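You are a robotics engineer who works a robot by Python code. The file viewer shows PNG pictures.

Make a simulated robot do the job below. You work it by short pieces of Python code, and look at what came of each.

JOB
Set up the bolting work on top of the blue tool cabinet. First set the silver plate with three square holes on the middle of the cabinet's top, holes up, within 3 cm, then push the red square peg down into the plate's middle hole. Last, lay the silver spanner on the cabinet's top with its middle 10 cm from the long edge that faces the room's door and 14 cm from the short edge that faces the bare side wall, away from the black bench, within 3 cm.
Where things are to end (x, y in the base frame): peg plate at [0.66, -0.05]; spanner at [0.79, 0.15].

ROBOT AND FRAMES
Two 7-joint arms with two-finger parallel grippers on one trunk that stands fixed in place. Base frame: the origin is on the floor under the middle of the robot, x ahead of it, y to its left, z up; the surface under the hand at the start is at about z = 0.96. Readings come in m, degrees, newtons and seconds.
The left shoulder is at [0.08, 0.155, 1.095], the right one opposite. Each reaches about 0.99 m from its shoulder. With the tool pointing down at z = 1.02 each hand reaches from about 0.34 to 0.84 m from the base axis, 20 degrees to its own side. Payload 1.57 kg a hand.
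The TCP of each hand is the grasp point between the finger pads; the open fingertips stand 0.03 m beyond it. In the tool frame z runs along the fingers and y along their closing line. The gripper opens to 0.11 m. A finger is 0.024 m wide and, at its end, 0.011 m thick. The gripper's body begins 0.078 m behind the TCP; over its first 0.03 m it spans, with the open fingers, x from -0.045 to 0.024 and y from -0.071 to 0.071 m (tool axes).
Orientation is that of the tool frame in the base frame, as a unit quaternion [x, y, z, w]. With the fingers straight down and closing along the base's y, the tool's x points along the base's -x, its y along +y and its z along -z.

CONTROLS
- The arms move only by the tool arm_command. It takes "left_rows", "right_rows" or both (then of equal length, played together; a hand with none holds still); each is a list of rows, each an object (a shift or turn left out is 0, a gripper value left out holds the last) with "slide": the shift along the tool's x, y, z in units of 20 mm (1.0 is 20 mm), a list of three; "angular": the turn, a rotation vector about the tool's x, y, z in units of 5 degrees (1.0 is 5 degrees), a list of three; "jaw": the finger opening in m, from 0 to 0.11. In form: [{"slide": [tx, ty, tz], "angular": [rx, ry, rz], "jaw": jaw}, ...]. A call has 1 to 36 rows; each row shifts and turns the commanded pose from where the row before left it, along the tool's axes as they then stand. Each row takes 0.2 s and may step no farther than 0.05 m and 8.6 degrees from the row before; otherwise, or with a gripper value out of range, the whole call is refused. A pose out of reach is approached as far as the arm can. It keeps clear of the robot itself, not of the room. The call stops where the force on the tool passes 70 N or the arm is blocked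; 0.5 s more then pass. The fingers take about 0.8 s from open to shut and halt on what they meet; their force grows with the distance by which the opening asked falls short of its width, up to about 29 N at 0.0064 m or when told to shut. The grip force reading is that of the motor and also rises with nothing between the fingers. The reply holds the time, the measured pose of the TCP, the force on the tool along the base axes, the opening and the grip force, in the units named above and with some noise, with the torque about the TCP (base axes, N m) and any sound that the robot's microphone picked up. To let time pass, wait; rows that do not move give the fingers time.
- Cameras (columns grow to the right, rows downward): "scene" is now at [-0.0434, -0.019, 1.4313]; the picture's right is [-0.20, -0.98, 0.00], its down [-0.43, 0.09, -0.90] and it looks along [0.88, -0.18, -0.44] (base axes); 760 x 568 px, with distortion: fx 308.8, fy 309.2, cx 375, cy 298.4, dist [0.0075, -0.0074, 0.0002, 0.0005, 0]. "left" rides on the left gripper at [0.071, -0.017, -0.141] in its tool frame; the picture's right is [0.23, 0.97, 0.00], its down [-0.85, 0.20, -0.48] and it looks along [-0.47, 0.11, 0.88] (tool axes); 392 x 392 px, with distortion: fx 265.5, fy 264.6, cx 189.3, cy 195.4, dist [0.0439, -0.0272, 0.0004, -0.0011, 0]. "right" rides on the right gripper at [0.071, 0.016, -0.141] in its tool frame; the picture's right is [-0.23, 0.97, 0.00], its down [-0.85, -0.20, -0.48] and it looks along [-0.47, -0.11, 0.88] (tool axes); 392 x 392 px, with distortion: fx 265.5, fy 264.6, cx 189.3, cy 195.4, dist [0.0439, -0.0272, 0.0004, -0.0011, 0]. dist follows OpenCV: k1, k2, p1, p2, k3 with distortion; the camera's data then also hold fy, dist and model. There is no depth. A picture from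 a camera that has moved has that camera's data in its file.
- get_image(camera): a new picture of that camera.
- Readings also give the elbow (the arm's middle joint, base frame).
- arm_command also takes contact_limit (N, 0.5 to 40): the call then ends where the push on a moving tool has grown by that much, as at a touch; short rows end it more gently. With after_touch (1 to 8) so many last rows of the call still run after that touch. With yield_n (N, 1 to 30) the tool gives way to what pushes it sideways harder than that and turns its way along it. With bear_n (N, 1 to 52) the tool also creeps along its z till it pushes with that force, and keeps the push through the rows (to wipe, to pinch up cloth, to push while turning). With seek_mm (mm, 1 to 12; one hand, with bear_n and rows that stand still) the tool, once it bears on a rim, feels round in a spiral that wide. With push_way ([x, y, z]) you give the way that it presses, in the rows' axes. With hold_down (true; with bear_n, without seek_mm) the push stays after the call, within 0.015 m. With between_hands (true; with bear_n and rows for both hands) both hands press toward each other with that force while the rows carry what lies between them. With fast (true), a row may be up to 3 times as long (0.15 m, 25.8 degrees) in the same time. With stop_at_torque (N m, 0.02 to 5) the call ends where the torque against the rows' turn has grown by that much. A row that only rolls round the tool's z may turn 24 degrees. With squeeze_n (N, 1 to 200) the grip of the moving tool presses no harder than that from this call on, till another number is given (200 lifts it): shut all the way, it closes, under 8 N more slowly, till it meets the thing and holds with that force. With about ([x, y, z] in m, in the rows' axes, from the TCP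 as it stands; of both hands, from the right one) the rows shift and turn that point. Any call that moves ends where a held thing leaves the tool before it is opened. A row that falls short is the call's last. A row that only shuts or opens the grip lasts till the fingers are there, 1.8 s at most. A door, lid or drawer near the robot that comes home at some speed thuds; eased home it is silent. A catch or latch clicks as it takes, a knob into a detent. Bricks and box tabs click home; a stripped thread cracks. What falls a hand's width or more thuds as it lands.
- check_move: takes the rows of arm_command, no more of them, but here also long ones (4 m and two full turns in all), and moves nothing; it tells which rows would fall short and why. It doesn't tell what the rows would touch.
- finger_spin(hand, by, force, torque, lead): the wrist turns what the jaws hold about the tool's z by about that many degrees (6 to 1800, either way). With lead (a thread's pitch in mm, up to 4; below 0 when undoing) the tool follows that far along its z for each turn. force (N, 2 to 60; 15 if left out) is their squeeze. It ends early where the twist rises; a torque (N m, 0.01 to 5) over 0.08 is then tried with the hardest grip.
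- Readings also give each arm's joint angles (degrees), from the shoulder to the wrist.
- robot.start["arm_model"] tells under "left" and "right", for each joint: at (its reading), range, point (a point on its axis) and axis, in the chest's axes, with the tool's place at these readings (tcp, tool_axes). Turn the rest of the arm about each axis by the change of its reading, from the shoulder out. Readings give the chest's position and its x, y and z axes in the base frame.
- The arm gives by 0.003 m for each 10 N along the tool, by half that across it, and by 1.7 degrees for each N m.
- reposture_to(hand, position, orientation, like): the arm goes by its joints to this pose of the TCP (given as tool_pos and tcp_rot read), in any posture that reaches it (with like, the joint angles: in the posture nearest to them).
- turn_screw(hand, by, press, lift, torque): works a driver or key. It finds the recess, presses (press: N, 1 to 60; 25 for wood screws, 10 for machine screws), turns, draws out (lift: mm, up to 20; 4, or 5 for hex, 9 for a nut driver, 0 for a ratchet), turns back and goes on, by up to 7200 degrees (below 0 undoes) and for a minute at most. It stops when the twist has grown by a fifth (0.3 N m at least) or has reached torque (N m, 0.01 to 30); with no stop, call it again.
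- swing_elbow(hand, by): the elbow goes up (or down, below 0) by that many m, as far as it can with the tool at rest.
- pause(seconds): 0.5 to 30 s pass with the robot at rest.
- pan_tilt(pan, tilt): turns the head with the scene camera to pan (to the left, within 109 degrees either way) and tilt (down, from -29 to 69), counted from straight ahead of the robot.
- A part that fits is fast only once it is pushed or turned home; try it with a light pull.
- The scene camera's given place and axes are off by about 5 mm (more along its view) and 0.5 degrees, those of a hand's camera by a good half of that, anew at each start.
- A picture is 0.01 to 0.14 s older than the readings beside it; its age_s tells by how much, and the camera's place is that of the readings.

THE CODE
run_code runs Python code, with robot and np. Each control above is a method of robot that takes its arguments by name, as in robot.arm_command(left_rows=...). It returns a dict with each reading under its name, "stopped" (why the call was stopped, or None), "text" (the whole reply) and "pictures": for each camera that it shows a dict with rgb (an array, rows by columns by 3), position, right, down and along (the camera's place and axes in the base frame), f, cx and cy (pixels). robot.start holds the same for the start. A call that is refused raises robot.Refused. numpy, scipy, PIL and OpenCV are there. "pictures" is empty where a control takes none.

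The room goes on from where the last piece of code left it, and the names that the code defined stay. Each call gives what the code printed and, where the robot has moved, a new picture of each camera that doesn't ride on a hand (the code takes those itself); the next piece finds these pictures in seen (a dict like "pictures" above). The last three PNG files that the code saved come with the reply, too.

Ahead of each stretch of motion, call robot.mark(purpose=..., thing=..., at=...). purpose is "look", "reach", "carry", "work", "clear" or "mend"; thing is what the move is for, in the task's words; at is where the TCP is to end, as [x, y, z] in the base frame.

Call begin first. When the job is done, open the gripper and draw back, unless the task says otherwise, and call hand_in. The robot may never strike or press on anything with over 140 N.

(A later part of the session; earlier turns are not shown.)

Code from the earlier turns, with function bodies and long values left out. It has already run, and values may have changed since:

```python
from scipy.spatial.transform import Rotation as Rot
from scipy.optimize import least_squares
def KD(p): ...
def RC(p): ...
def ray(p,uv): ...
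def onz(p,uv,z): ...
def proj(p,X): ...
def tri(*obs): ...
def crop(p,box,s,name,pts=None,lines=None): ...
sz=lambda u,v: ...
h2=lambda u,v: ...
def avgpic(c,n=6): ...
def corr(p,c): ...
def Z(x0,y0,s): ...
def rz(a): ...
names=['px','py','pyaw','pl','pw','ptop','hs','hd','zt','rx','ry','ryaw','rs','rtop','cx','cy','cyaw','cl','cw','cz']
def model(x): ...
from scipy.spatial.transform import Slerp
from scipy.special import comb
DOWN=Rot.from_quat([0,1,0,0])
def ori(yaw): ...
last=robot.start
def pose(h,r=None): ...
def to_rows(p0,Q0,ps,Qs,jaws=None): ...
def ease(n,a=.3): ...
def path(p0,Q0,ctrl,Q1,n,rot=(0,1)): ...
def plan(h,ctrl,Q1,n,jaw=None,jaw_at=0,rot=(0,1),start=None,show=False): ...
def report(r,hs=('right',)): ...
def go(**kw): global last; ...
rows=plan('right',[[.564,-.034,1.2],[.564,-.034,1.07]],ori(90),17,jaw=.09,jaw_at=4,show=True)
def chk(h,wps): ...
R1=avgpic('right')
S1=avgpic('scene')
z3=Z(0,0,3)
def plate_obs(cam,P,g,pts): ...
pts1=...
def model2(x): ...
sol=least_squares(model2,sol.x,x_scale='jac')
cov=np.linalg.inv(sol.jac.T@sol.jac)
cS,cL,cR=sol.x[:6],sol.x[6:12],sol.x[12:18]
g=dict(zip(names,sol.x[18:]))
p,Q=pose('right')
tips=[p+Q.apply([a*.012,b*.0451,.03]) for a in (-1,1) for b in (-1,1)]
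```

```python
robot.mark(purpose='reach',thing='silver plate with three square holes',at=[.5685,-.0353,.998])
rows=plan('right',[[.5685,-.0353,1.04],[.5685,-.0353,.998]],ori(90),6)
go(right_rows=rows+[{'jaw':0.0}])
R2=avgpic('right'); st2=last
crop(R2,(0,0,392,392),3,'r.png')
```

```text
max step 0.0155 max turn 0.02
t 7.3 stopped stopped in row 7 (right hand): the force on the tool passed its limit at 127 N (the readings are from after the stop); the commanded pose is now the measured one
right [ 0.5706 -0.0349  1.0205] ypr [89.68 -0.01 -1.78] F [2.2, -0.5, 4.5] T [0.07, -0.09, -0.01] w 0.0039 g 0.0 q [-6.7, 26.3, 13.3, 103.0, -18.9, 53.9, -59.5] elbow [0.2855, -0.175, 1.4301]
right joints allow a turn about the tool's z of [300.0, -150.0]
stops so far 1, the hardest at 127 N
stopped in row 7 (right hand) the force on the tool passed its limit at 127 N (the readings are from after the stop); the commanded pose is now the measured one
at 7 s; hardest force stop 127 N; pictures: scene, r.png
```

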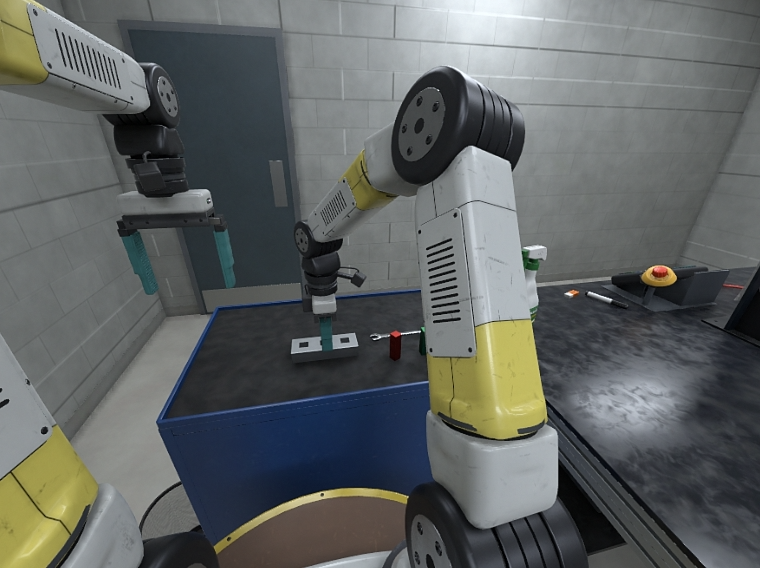

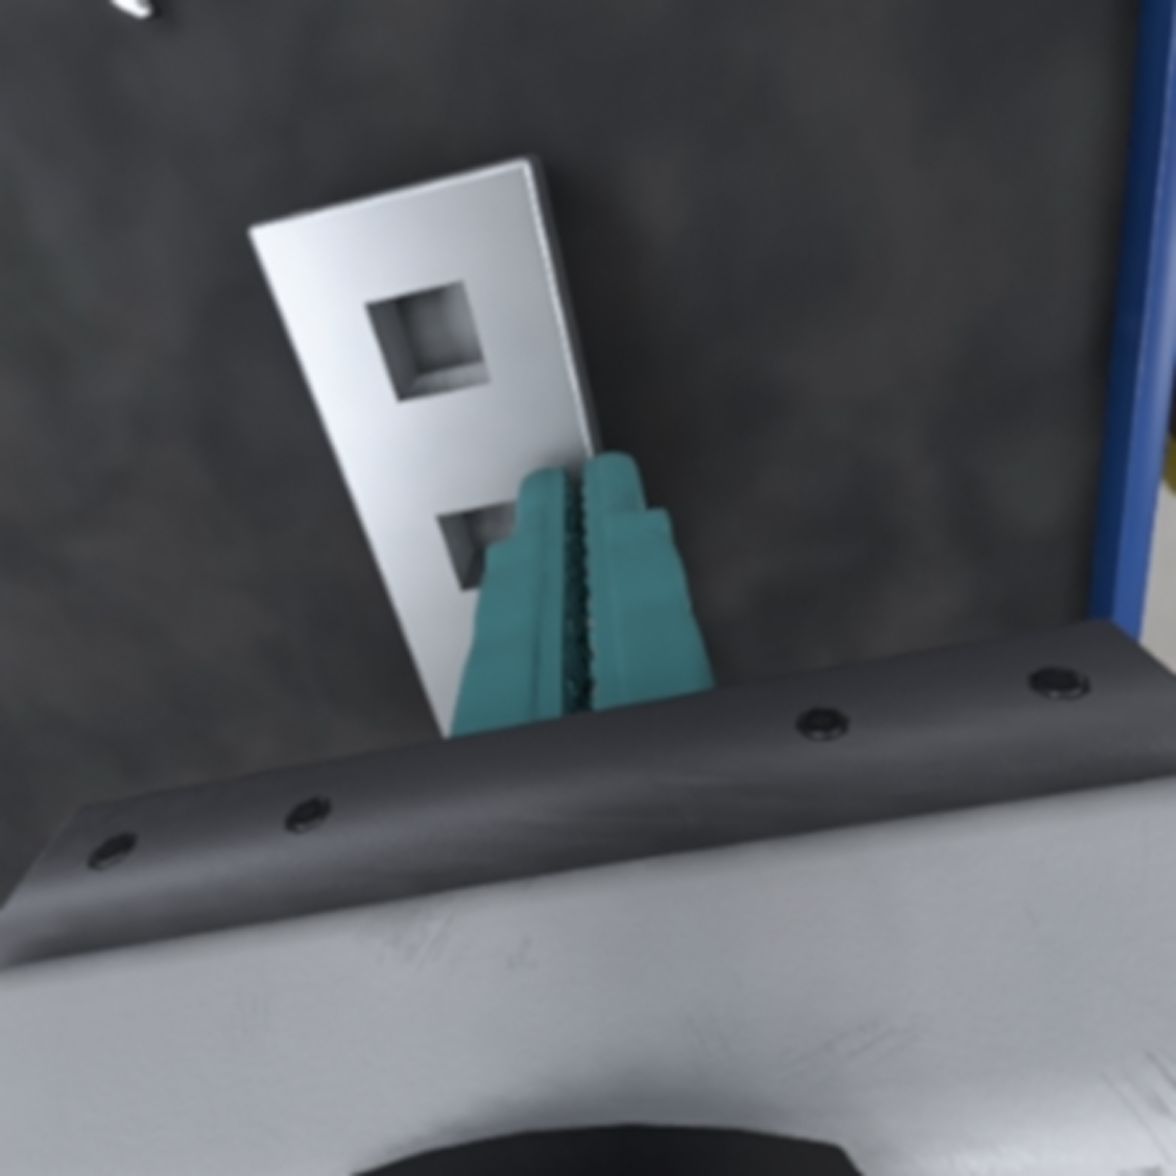

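```python
print(last['text']); print(rows)
pts2=[z3(*q) if q else None for q in [(247,231),(529,156),None,None,(365,303),(463,280),(491,382),(398,402),(436,515),None,None,(463,591),None,None,None,None]]
def fit_plate(pic,pts,x0,free_z=False):
    cr=corr(pic,cR)
    def f(x):
        P=lambda a,b:np.array([x[0],x[1],x[3] if free_z else g['ptop']])+rz(x[2])@np.array([a,b,0])
        return np.ravel(plate_obs(cr,P,g,pts))
    s=least_squares(f,x0); print(s.x,s.fun.round(1)); return s.x
fit_plate(R2,pts2,[.59,-.035,0]); fit_plate(R2,pts2,[.59,-.035,0,.99],True)
S2=avgpic('scene')
crop(S2,(270,290,440,390),8,'s2.png'); crop(S1,(270,290,440,390),8,'s1.png'); crop(R2,(130,120,250,240),8,'r.png')
```

```text
clock: 7.3
left_tool_pos: [0.48, 0.1824, 1.2374]
left_tcp_rot: [-0.001, 1.0, 0.0, -0.001]
left_force: [-0.8, 1.3, -0.1]
left_ft_torque: [-0.03, 0.02, -0.03]
left_gripper_width: 0.11
left_grip_force: 0.0
left_joint angles: [-5.8, 1.4, -0.8, 95.7, -9.2, 83.8, 6.1]
left_elbow: [0.1315, 0.2122, 1.4814]
right_tool_pos: [0.5706, -0.0349, 1.0205]
right_tcp_rot: [-0.705, 0.709, -0.011, 0.011]
right_force: [2.2, -0.5, 4.5]
right_ft_torque: [0.07, -0.09, -0.01]
right_gripper_width: 0.0039
right_grip_force: 0.0
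right_joint angles: [-6.7, 26.3, 13.3, 103.0, -18.9, 53.9, -59.5]
right_elbow: [0.2855, -0.175, 1.4301]
right joints allow a turn about the tool's z of: [300.0, -150.0]
chest position: [0.0836, -0.0003, 1.0947]
chest axes: [[1.0, 0.0001, -0.0028], [-0.0001, 1.0, -0.0003], [0.0028, 0.0003, 1.0]]
head pan, tilt: [-11.5, 26.1]
stops so far: 1, the hardest at 127 N
stopped in row 7 (right hand): the force on the tool passed its limit at 127 N (the readings are from after the stop); the commanded pose is now the measured one
[{'slide': [0.02536197420911202, -0.05908759906449885, 0.3320260787995673], 'angular': [0.001491436084951818, -0.001491436084951818, -1.935455468676031e-22]}, {'slide': [0.04309048698421738, -0.10079703830215035, 0.7180091529798387], 'angular': [0.003203349794080662, -0.003203349794080662, -9.194299576790473e-23]}, {'slide': [0.03124969135313794, -0.07343846088817019, 0.7689095189446463], 'angular': [0.003409282071283149, -0.003409282071283148, 5.7833253331891e-22]}, {'slide': [0.018641190887152388, -0.044085103270655554, 0.7715766321913685], 'angular': [0.0034092820712830637, -0.0034092820712830637, 2.6768469306069167e-22]}, {'slide': [0.007788032493950974, -0.01864537886924602, 0.7260985967433276], 'angular': [0.003203349794080645, -0.0032033497940806483, -4.683327990637475e-22]}, {'slide': [0.0008170551224618354, -0.001997988555247293, 0.3381963606866994], 'angular': [0.0014914360849518113, -0.0014914360849518113, -1.115786603510512e-22]}]
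[ 0.5953 -0.0289 -0.3099] [-0.5 -0.2 -0.5  1.3  0.4  0.3 -0.1  0.1  0.  -0.4  0.7 -0.1  0.6 -0.8
 -0.4 -0.8]
[ 0.5951 -0.029  -0.32    0.9919] [-1.1 -0.5 -0.2  0.8  0.2  0.2  0.  -0.   0.2 -0.2  0.6  0.1  0.6 -0.3
 -0.3 -0.1]
at 7 s; pictures: s2.png, s1.png, r.png
```

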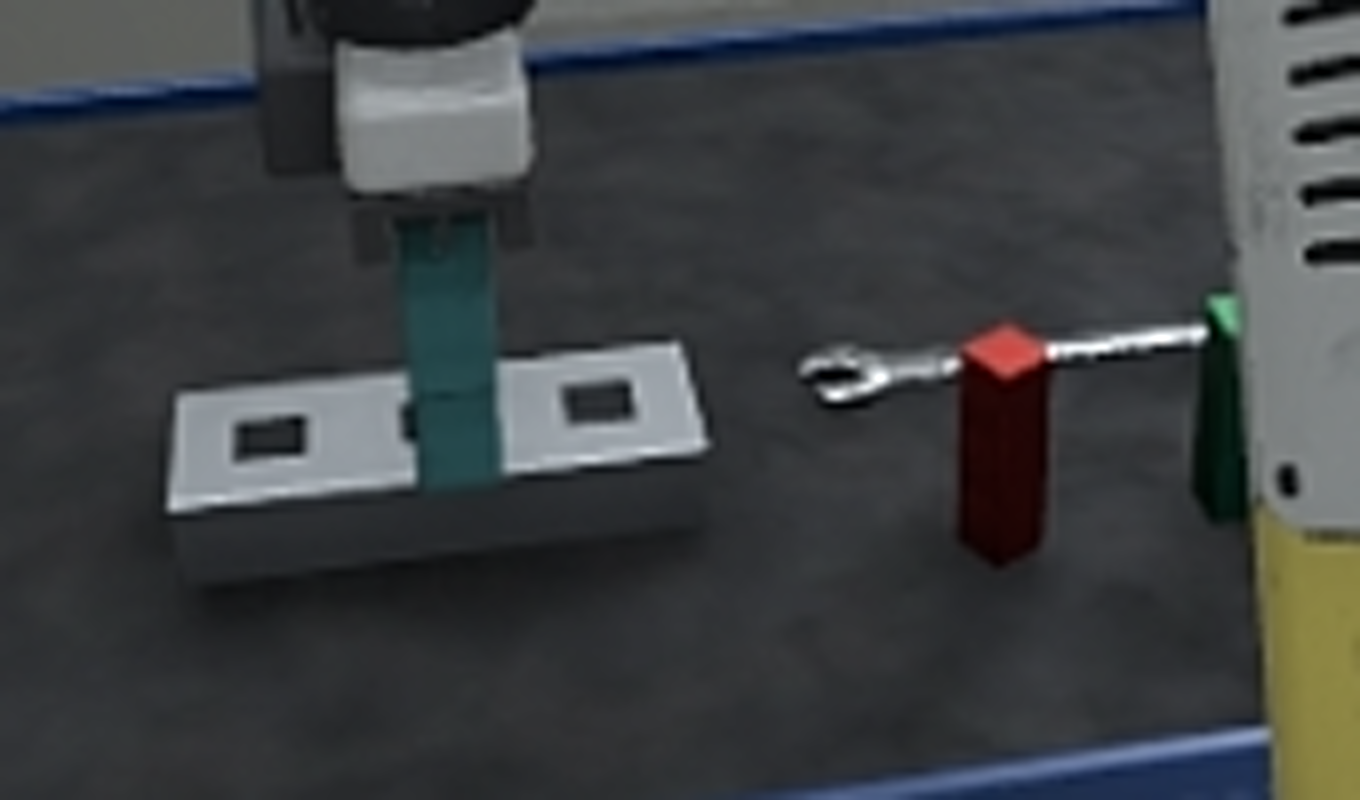

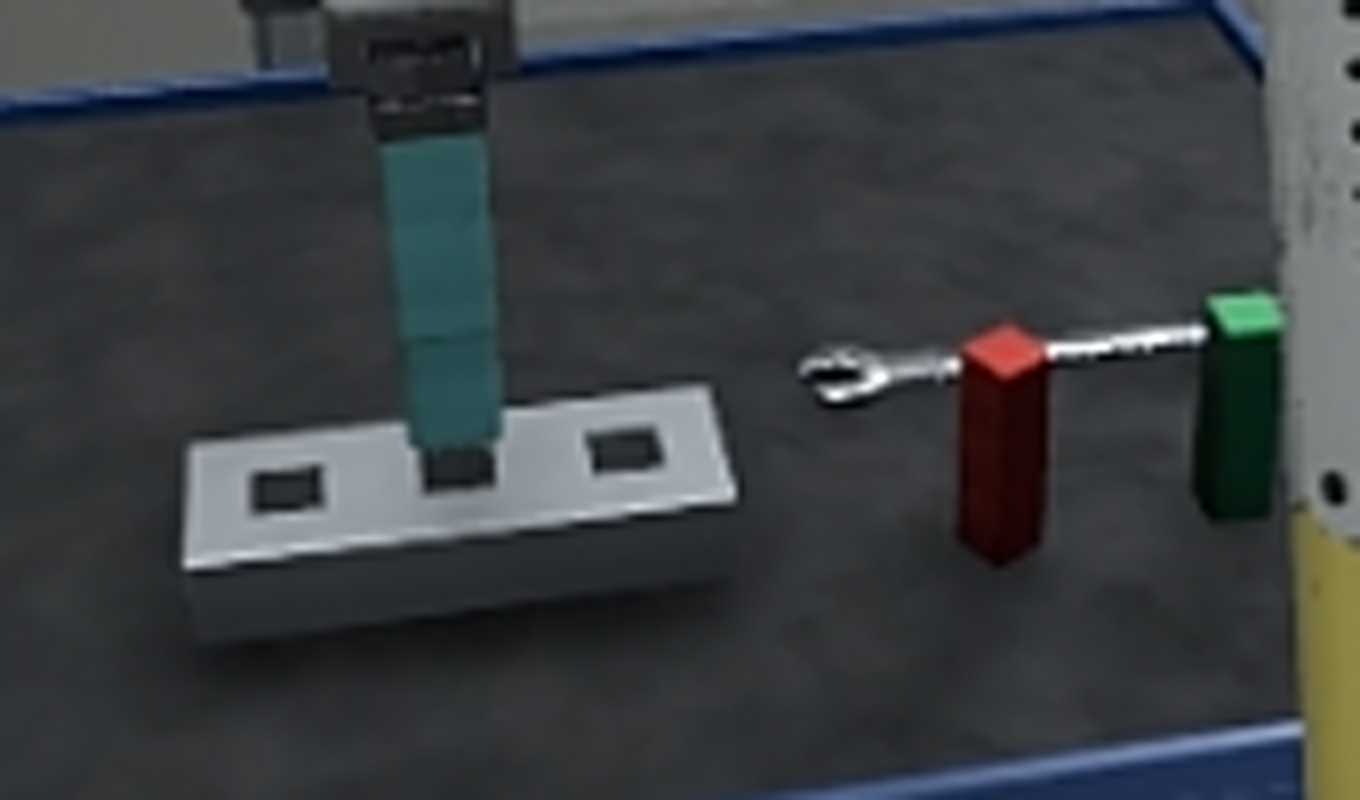

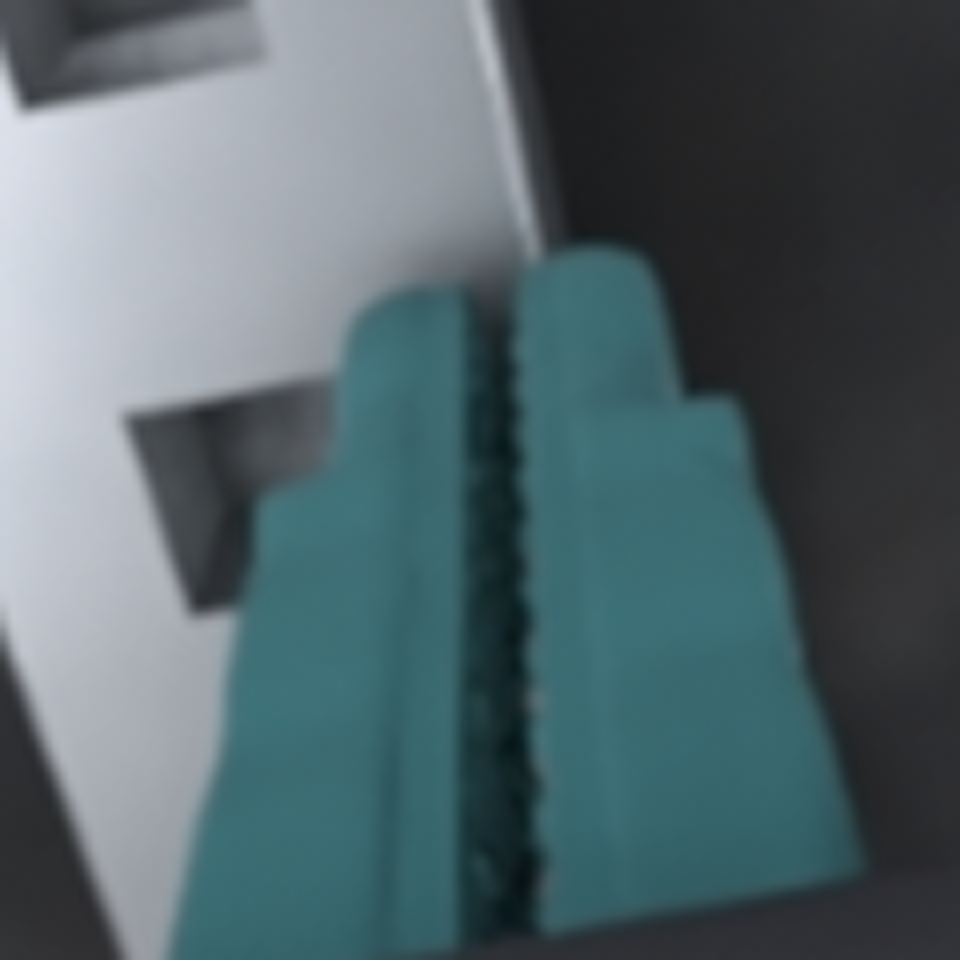

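```python
robot.mark(purpose='mend',thing='silver plate with three square holes',at=[.595,-.029,1.035])
rows=plan('right',[[.5706,-.0349,1.042],[.58,-.033,1.042],[.595,-.029,1.036]],ori(90),7,jaw=.10,jaw_at=2,show=True)
go(right_rows=rows)
R3=avgpic('right'); st3=last
def plate_lines(pic,x,y,yaw,c=None,z=None):
    c=cR if c is None else c
    P=lambda a,b:np.array([x,y,g['ptop'] if z is None else z])+rz(yaw)@np.array([a,b,0]); w,l,h,d=g['pw']/2,g['pl']/2,g['hs']/2,g['hd']
    Ls=[[(w,-l),(-w,-l),(-w,l),(w,l)]]+[[(h,k-h),(-h,k-h),(-h,k+h),(h,k+h)] for k in (-d,0,d)]
    return [proj(corr(pic,c),[P(*m) for m in L]) for L in Ls]
crop(R3,(0,0,392,392),3,'r.png',lines=plate_lines(R3,.5953,-.0289,-.3))
```

```text
max step 0.0071 max turn 0.33
[[ 0.5707 -0.0349  1.0232]
 [ 0.5714 -0.0347  1.0295]
 [ 0.574  -0.0342  1.036 ]
 [ 0.5799 -0.0328  1.0393]
 [ 0.5867 -0.0312  1.0388]
 [ 0.5925 -0.0297  1.037 ]
 [ 0.595  -0.029   1.036 ]]
t 9.2 stopped None
right [ 0.5941 -0.0285  1.034 ] ypr [90.24 -0.08  0.24] F [-0.4, 0.3, 0.0] T [0.01, -0.01, -0.01] w 0.1003 g 0.0 q [-6.6, 29.5, 13.9, 95.0, -17.6, 60.5, -62.0] elbow [0.3033, -0.1706, 1.4189]
right joints allow a turn about the tool's z of [290.0, -140.0]
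stops so far 1, the hardest at 127 N
at 9 s; pictures: scene, r.png
```

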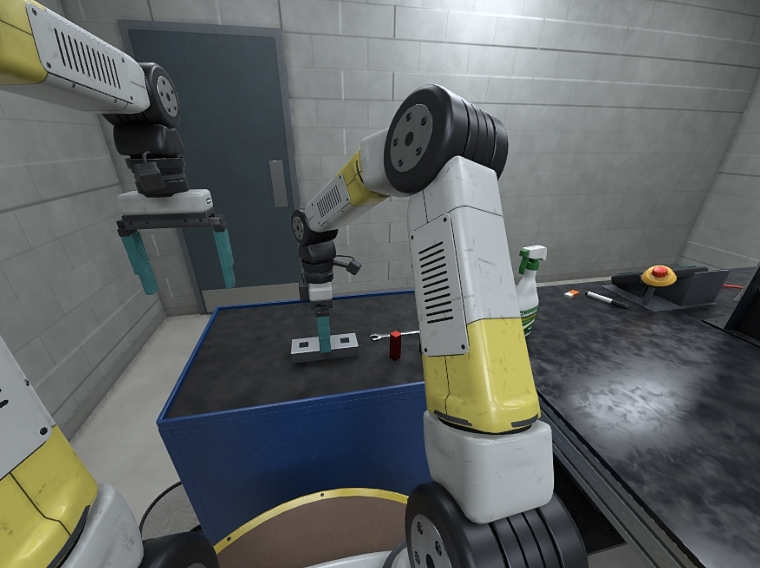

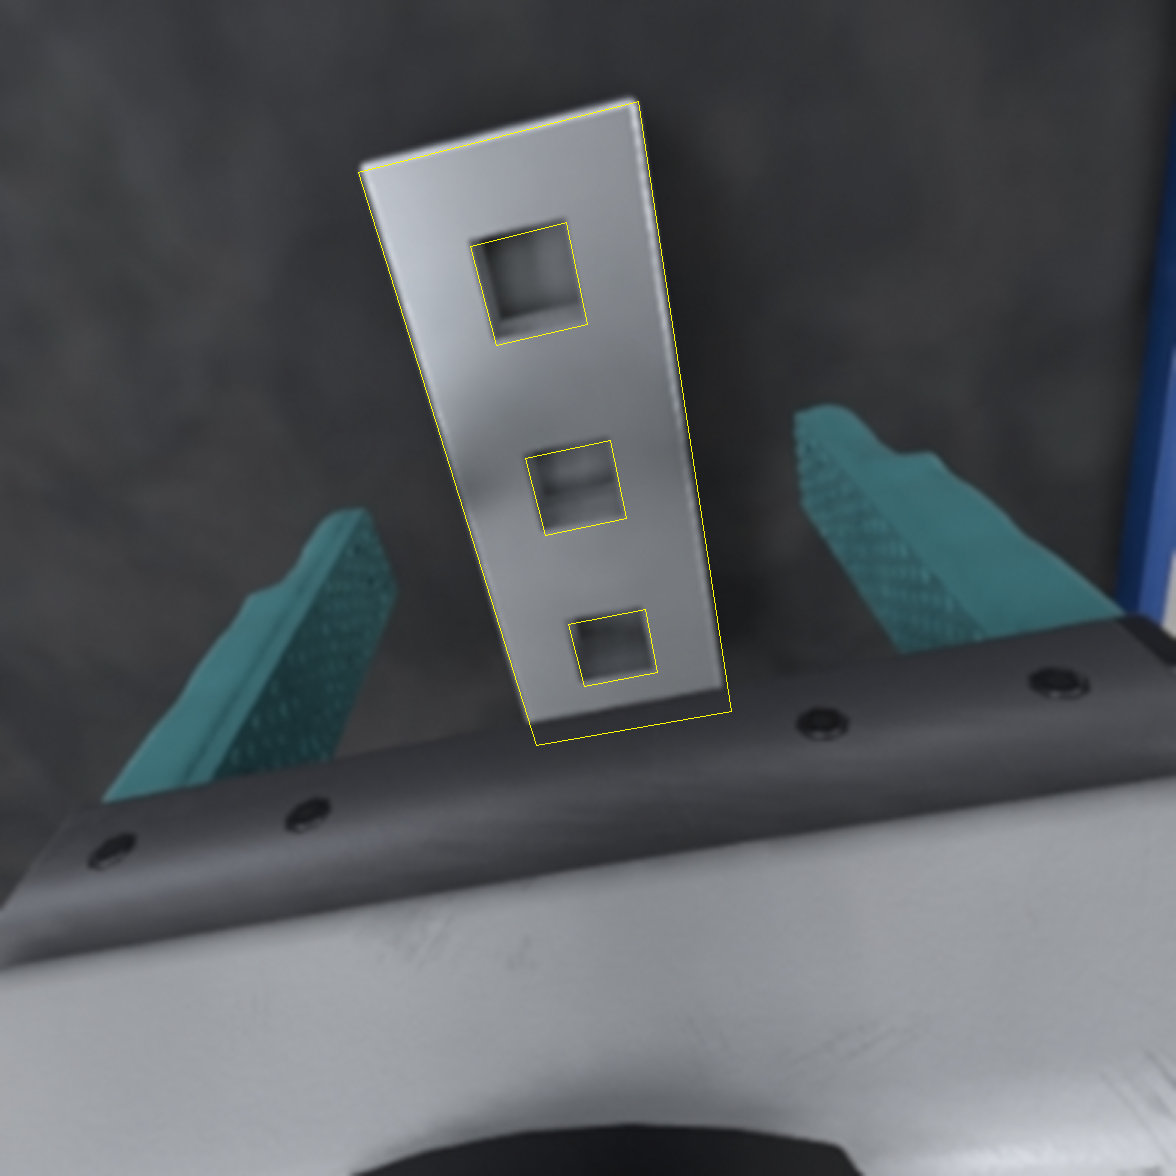

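```python
robot.mark(purpose='reach',thing='silver plate with three square holes',at=[.5952,-.0295,.999])
rows=plan('right',[[.5952,-.0295,.999]],ori(90),4)
go(right_rows=rows,contact_limit=8)
R4=avgpic('right',3); st4=last
if last['stopped'] is None:
    go(right_rows=[{'jaw':0.0}])
R5=avgpic('right'); st5=last
crop(R5,(0,0,392,392),3,'r.png',lines=plate_lines(R5,.5953,-.0295,0))
```

```text
max step 0.011 max turn 0.11
t 11.1 stopped None
right [ 0.5951 -0.0297  0.9999] ypr [89.76 -0.08 -0.24] F [0.1, -0.2, 0.1] T [0.02, 0.01, 0.0] w 0.1003 g 0.1 q [-6.6, 31.7, 13.0, 97.6, -19.0, 55.4, -60.5] elbow [0.3153, -0.1692, 1.4104]
right joints allow a turn about the tool's z of [290.0, -140.0]
stops so far 1, the hardest at 127 N
t 12.4 stopped None
right [ 0.5957 -0.03    1.0002] ypr [89.76 -0.   -0.16] F [-0.6, 0.5, 1.5] T [0.07, -0.21, 0.07] w 0.0599 g 28.3 q [-6.6, 31.7, 13.0, 97.4, -19.0, 55.6, -60.6] elbow [0.3161, -0.1709, 1.4085]
left_mean force [0.28, 0.06, -0.22]
right_mean force [0.22, 0.4, 0.37]
right joints allow a turn about the tool's z of [290.0, -140.0]
stops so far 1, the hardest at 127 N
at 12 s; pictures: scene, r.png
```

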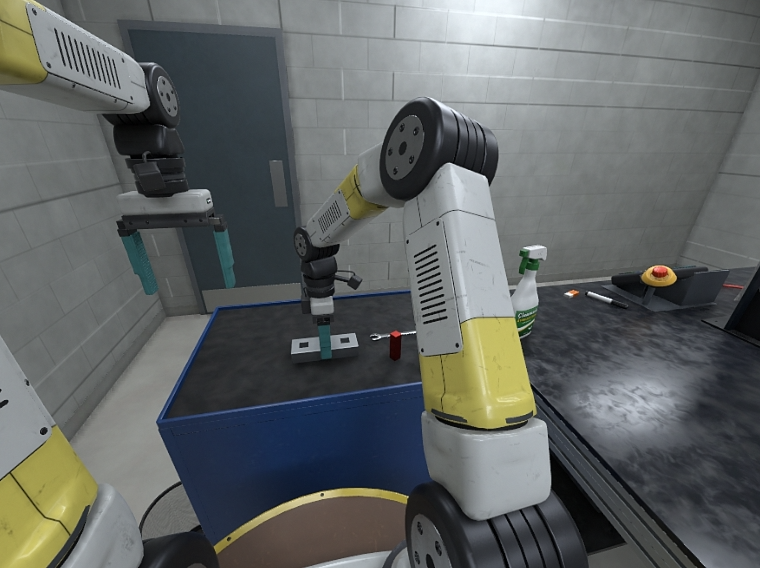

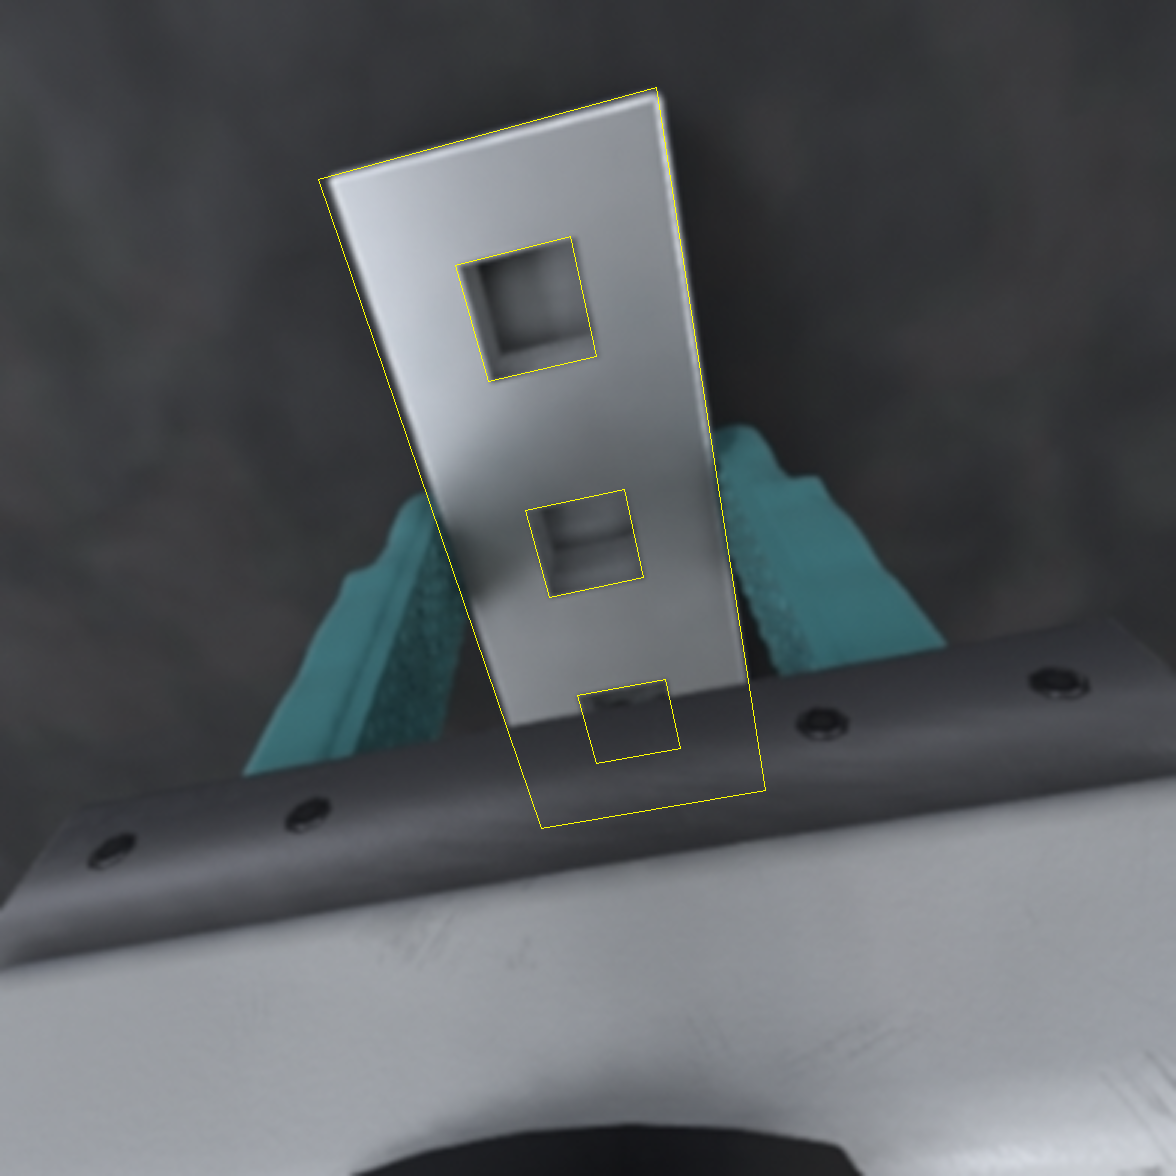

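```python
robot.mark(purpose='carry',thing='silver plate with three square holes',at=[.66,-.05,1.0])
rows=plan('right',[[.5955,-.03,1.04],[.66,-.05,1.045],[.66,-.05,1.009]],ori(90),9)
go(right_rows=rows)
if last['stopped'] is None:
    rows=plan('right',[[.66,-.05,.9985]],pose('right')[1],4)
    go(right_rows=rows,contact_limit=8)
R6=avgpic('right'); st6=last
crop(R6,(0,0,392,392),3,'r.png',lines=plate_lines(R6,.66,-.05,0))
```

```text
max step 0.0138 max turn 0.04
t 14.5 stopped None
right [ 0.6588 -0.0495  1.0104] ypr [89.76 -0.   -0.16] F [-0.5, -1.4, -6.7] T [0.0, 0.0, 0.05] w 0.0599 g 29.2 q [-4.6, 38.3, 12.7, 83.1, -18.9, 62.8, -65.8] elbow [0.3481, -0.1706, 1.3807]
right joints allow a turn about the tool's z of [290.0, -120.0]
stops so far 1, the hardest at 127 N
max step 0.0038 max turn 0.0
t 15.5 stopped None
right [ 0.6601 -0.0506  1.0019] ypr [90.16  0.16  0.  ] F [-1.9, 0.8, 3.0] T [-0.22, -0.2, -0.03] w 0.0599 g 29.1 q [-4.5, 39.1, 12.6, 83.3, -19.2, 61.9, -66.0] elbow [0.3567, -0.1686, 1.3765]
right joints allow a turn about the tool's z of [290.0, -120.0]
stops so far 1, the hardest at 127 N
at 16 s; pictures: scene, r.png
```

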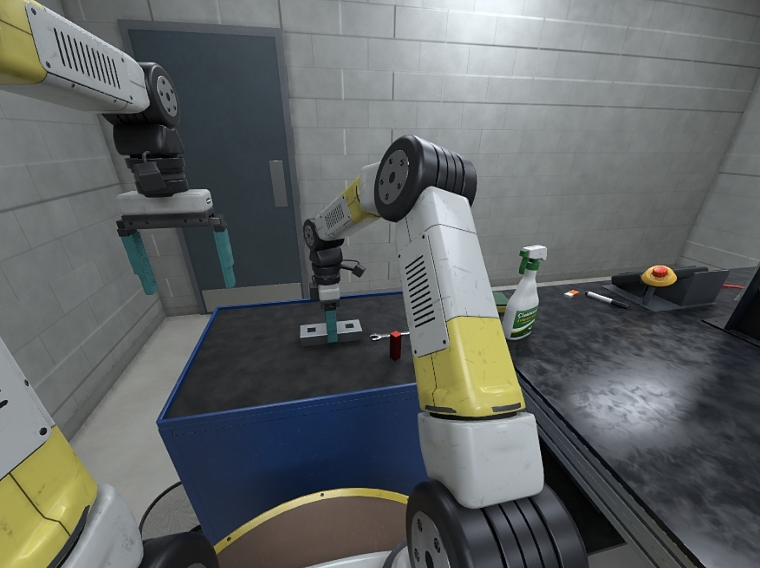

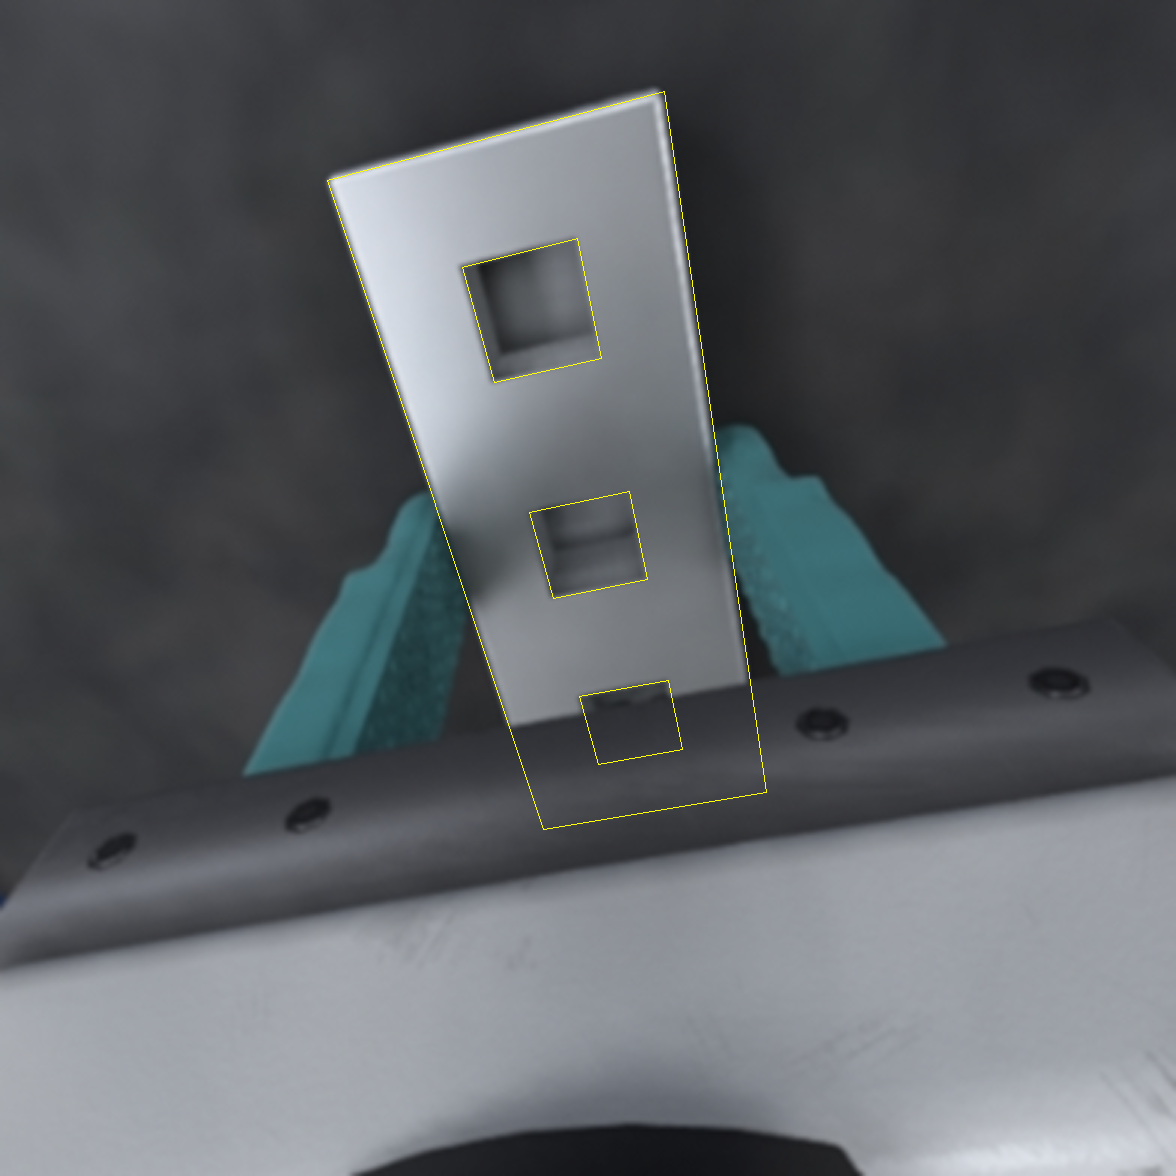

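```python
robot.mark(purpose='clear',thing='silver plate with three square holes',at=[.66,-.05,1.002])
go(right_rows=[{'jaw':0.082}])
R7=avgpic('right',3); st7=last
robot.mark(purpose='reach',thing='red square peg',at=[.540,-.1946,1.032])
rows=plan('right',[[.66,-.05,1.125],[.555,-.177,1.125],[.540,-.1946,1.076]],ori(118.5),14,jaw=.06,jaw_at=5,rot=(.15,1),show=True)
go(right_rows=rows)
R8=avgpic('right'); st8=last
def peg_lines(pic,x,y,yaw,top,s=.02,h=.07,c=None):
    c=cR if c is None else c
    return [proj(corr(pic,c),[np.array([x,y,z])+rz(yaw)@np.array([a,b,0])*s/2 for a,b in [(-1,-1),(-1,1),(1,1),(1,-1)]]) for z in (top,top-h)]
crop(R8,(0,0,392,392),3,'r.png',lines=peg_lines(R8,.5402,-.1946,28.5,1.031))
crop(R8,(140,110,240,210),10,'r2.png')
```

```text
t 16.7 stopped None
right [ 0.6599 -0.0492  1.0002] ypr [90.    0.16  0.  ] F [1.3, -0.5, 1.2] T [0.03, 0.0, -0.02] w 0.0815 g 0.0 q [-4.4, 39.1, 12.6, 83.0, -19.2, 62.1, -66.0] elbow [0.3567, -0.1686, 1.3765]
left_mean force [0.19, -0.3, 0.11]
right_mean force [-0.3, 0.16, -1.66]
right joints allow a turn about the tool's z of [290.0, -120.0]
stops so far 1, the hardest at 127 N
max step 0.0233 max turn 3.02
[[ 0.6598 -0.0493  1.0054]
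 [ 0.6591 -0.0503  1.0182]
 [ 0.6564 -0.0536  1.0366]
 [ 0.6505 -0.061   1.0569]
 [ 0.6412 -0.0724  1.075 ]
 [ 0.6293 -0.0868  1.089 ]
 [ 0.6159 -0.1031  1.0988]
 [ 0.6015 -0.1206  1.1045]
 [ 0.5867 -0.1385  1.1065]
 [ 0.5719 -0.1564  1.1046]
 [ 0.558  -0.1731  1.0988]
 [ 0.5474 -0.1857  1.0897]
 [ 0.5417 -0.1926  1.0805]
 [ 0.54   -0.1946  1.076 ]]
t 19.9 stopped None
right [ 0.5384 -0.1964  1.0732] ypr [118.56  -0.16  -0.04] F [0.0, 0.5, -0.4] T [-0.06, 0.05, 0.02] w 0.0601 g 0.2 q [15.2, 15.5, 17.4, 105.6, -15.7, 60.7, -109.2] elbow [0.2195, -0.2374, 1.4531]
right joints allow a turn about the tool's z of [350.0, -70.0]
stops so far 1, the hardest at 127 N
at 20 s; pictures: scene, r.png, r2.png
```

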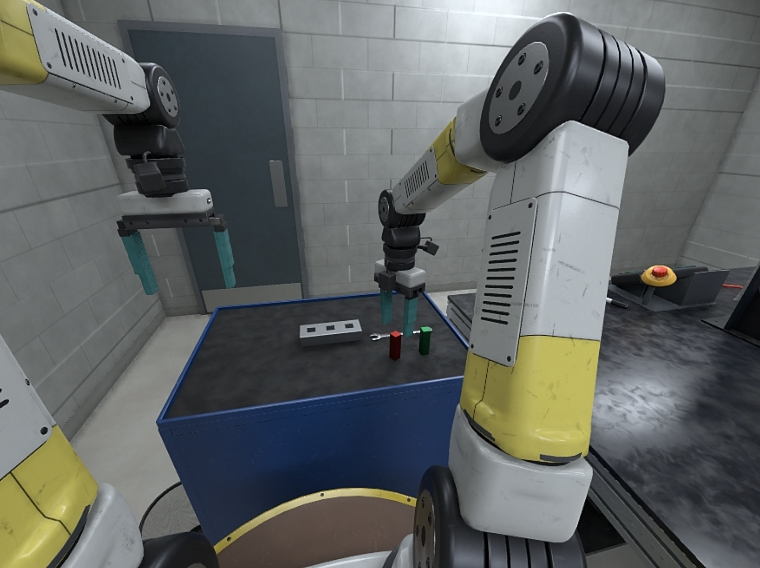

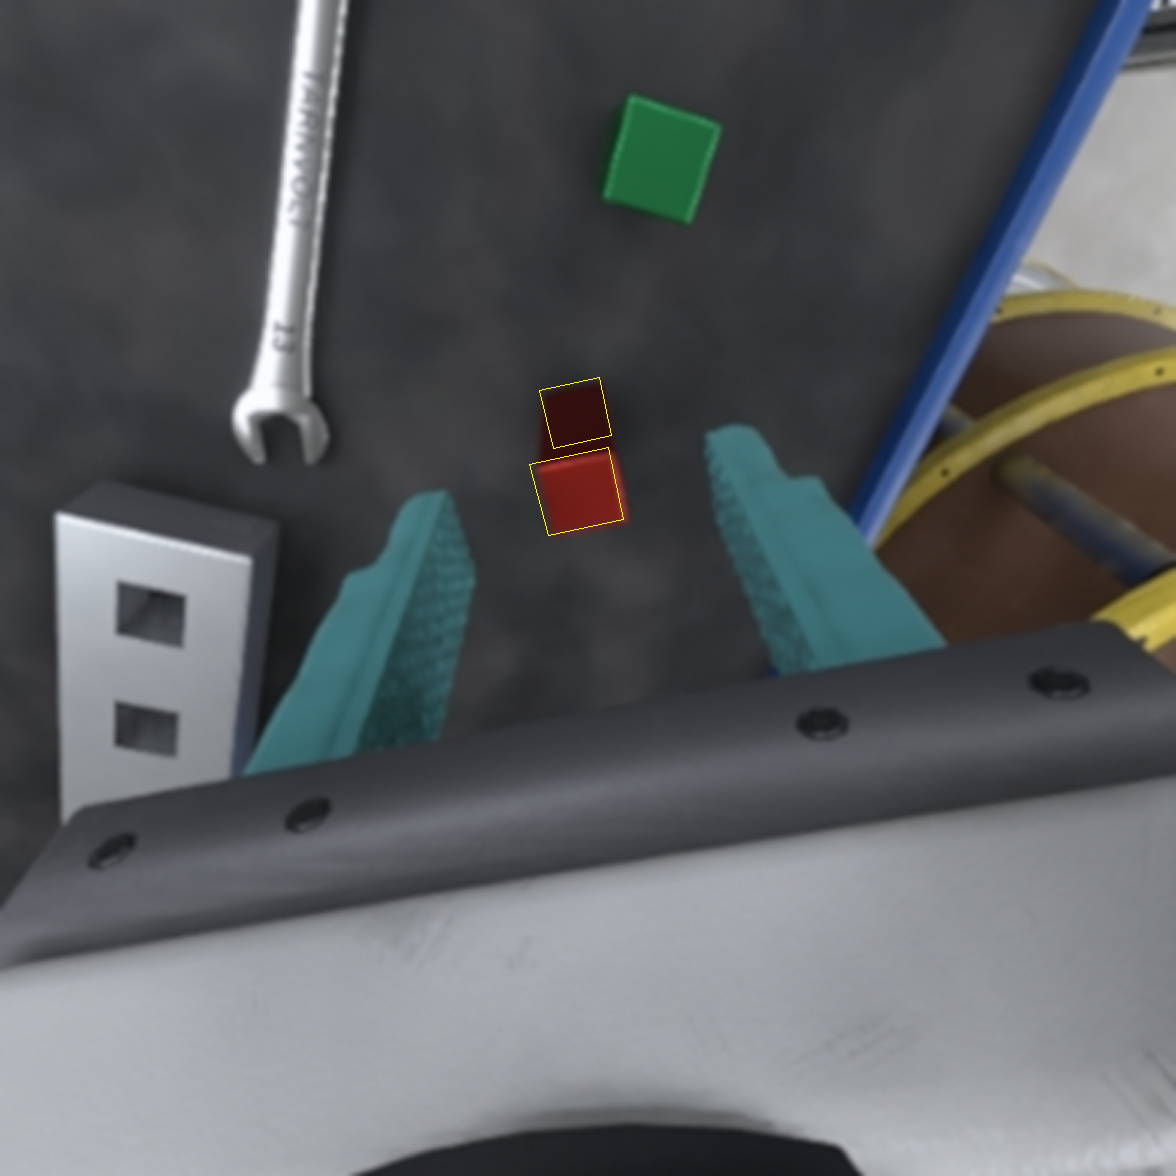

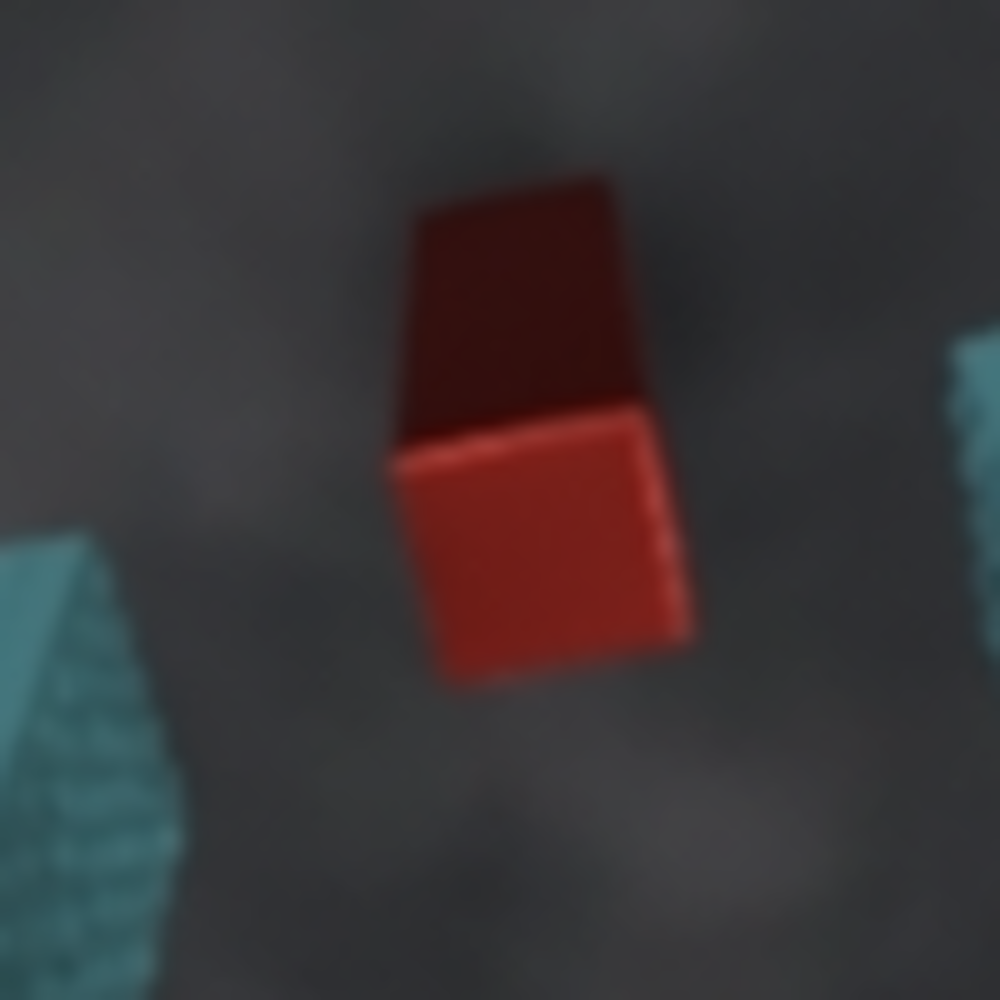

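```python
zp=Z(140,110,10); cam=corr(R8,cR)
top=[onz(cam,zp(*q),1.031) for q in [(388,458),(646,402),(699,640),(448,692)]]
bot=[onz(cam,zp(*q),.961) for q in [(416,213),(611,171)]]
print(np.array(top),np.array(bot)); pc=np.mean(top,0); print(pc)
for a,b in [(0,1),(3,2),(0,3),(1,2)]:
    d=top[b]-top[a]; print(np.linalg.norm(d),np.degrees(np.arctan2(d[1],d[0]))%90)
# hole depth from the held-plate picture
cam5=corr(R5,cR); c0=onz(cam5,z3(491,382),g['ptop'])
for z in (.975,.97,.966,.961): print(z,onz(cam5,z3(501,353),z)-c0)
def redc(pic):
    im=pic['rgb'].astype(float); m=(im[...,0]>1.8*im[...,1])&(im[...,0]>35); v,u=np.nonzero(m); return np.array([u.mean(),v.mean()]),m.sum()
robot.mark(purpose='reach',thing='red square peg',at=[pc[0],pc[1],1.029])
rows=plan('right',[[pc[0],pc[1],1.06],[pc[0],pc[1],1.029]],ori(118.5),5)
go(right_rows=rows,contact_limit=5)
R9=avgpic('right',3); st9=last
Ls=peg_lines(R9,pc[0],pc[1],28.5,1.031); exp=np.mean(np.vstack(Ls),0); got=redc(R9); print(exp,got)
if last['stopped'] is None and np.linalg.norm(exp-got[0])<7:
    go(right_rows=[{'jaw':0.0}])
R10=avgpic('right'); st10=last
crop(R9,(120,100,280,260),6,'r.png',lines=Ls)
crop(R10,(120,100,280,260),6,'r2.png')
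```

```text
[[ 0.5518 -0.1983  1.031 ]
 [ 0.5346 -0.2076  1.031 ]
 [ 0.5249 -0.1904  1.031 ]
 [ 0.5425 -0.1808  1.031 ]] [[ 0.5516 -0.1981  0.961 ]
 [ 0.5345 -0.2072  0.961 ]]
[ 0.5384 -0.1943  1.031 ]
0.019639277855899414 28.5374778510143
0.019967806917537745 28.567515787360975
0.01975872430155756 28.24362396409937
0.019749302902019556 29.19660522151942
0.975 [-0.0013 -0.0019 -0.0161]
0.97 [-0.0006 -0.0009 -0.0211]
0.966 [-0.     -0.0002 -0.0251]
0.961 [ 0.0006  0.0008 -0.0301]
max step 0.0112 max turn 0.04
t 22.0 stopped None
right [ 0.5396 -0.1935  1.0278] ypr [118.56  -0.1    0.06] F [0.2, 0.5, 0.4] T [0.0, 0.02, 0.01] w 0.0601 g 0.1 q [15.0, 18.5, 16.6, 109.4, -17.7, 54.3, -107.3] elbow [0.2387, -0.2447, 1.4479]
right joints allow a turn about the tool's z of [350.0, -70.0]
stops so far 1, the hardest at 127 N
[195.6646 169.9715] (array([194.0261, 173.5744]), np.int64(1875))
t 23.1 stopped None
right [ 0.5398 -0.1934  1.0276] ypr [118.56  -0.04   0.16] F [0.1, -0.3, -0.6] T [0.03, -0.01, -0.01] w 0.0192 g 29.3 q [15.0, 18.6, 16.6, 109.2, -17.7, 54.5, -107.2] elbow [0.236, -0.2451, 1.4442]
left_mean force [-0.09, 0.03, 0.07]
right_mean force [-0.18, 0.22, -0.04]
right joints allow a turn about the tool's z of [350.0, -70.0]
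stops so far 1, the hardest at 127 N
at 23 s; pictures: scene, r.png, r2.png
```

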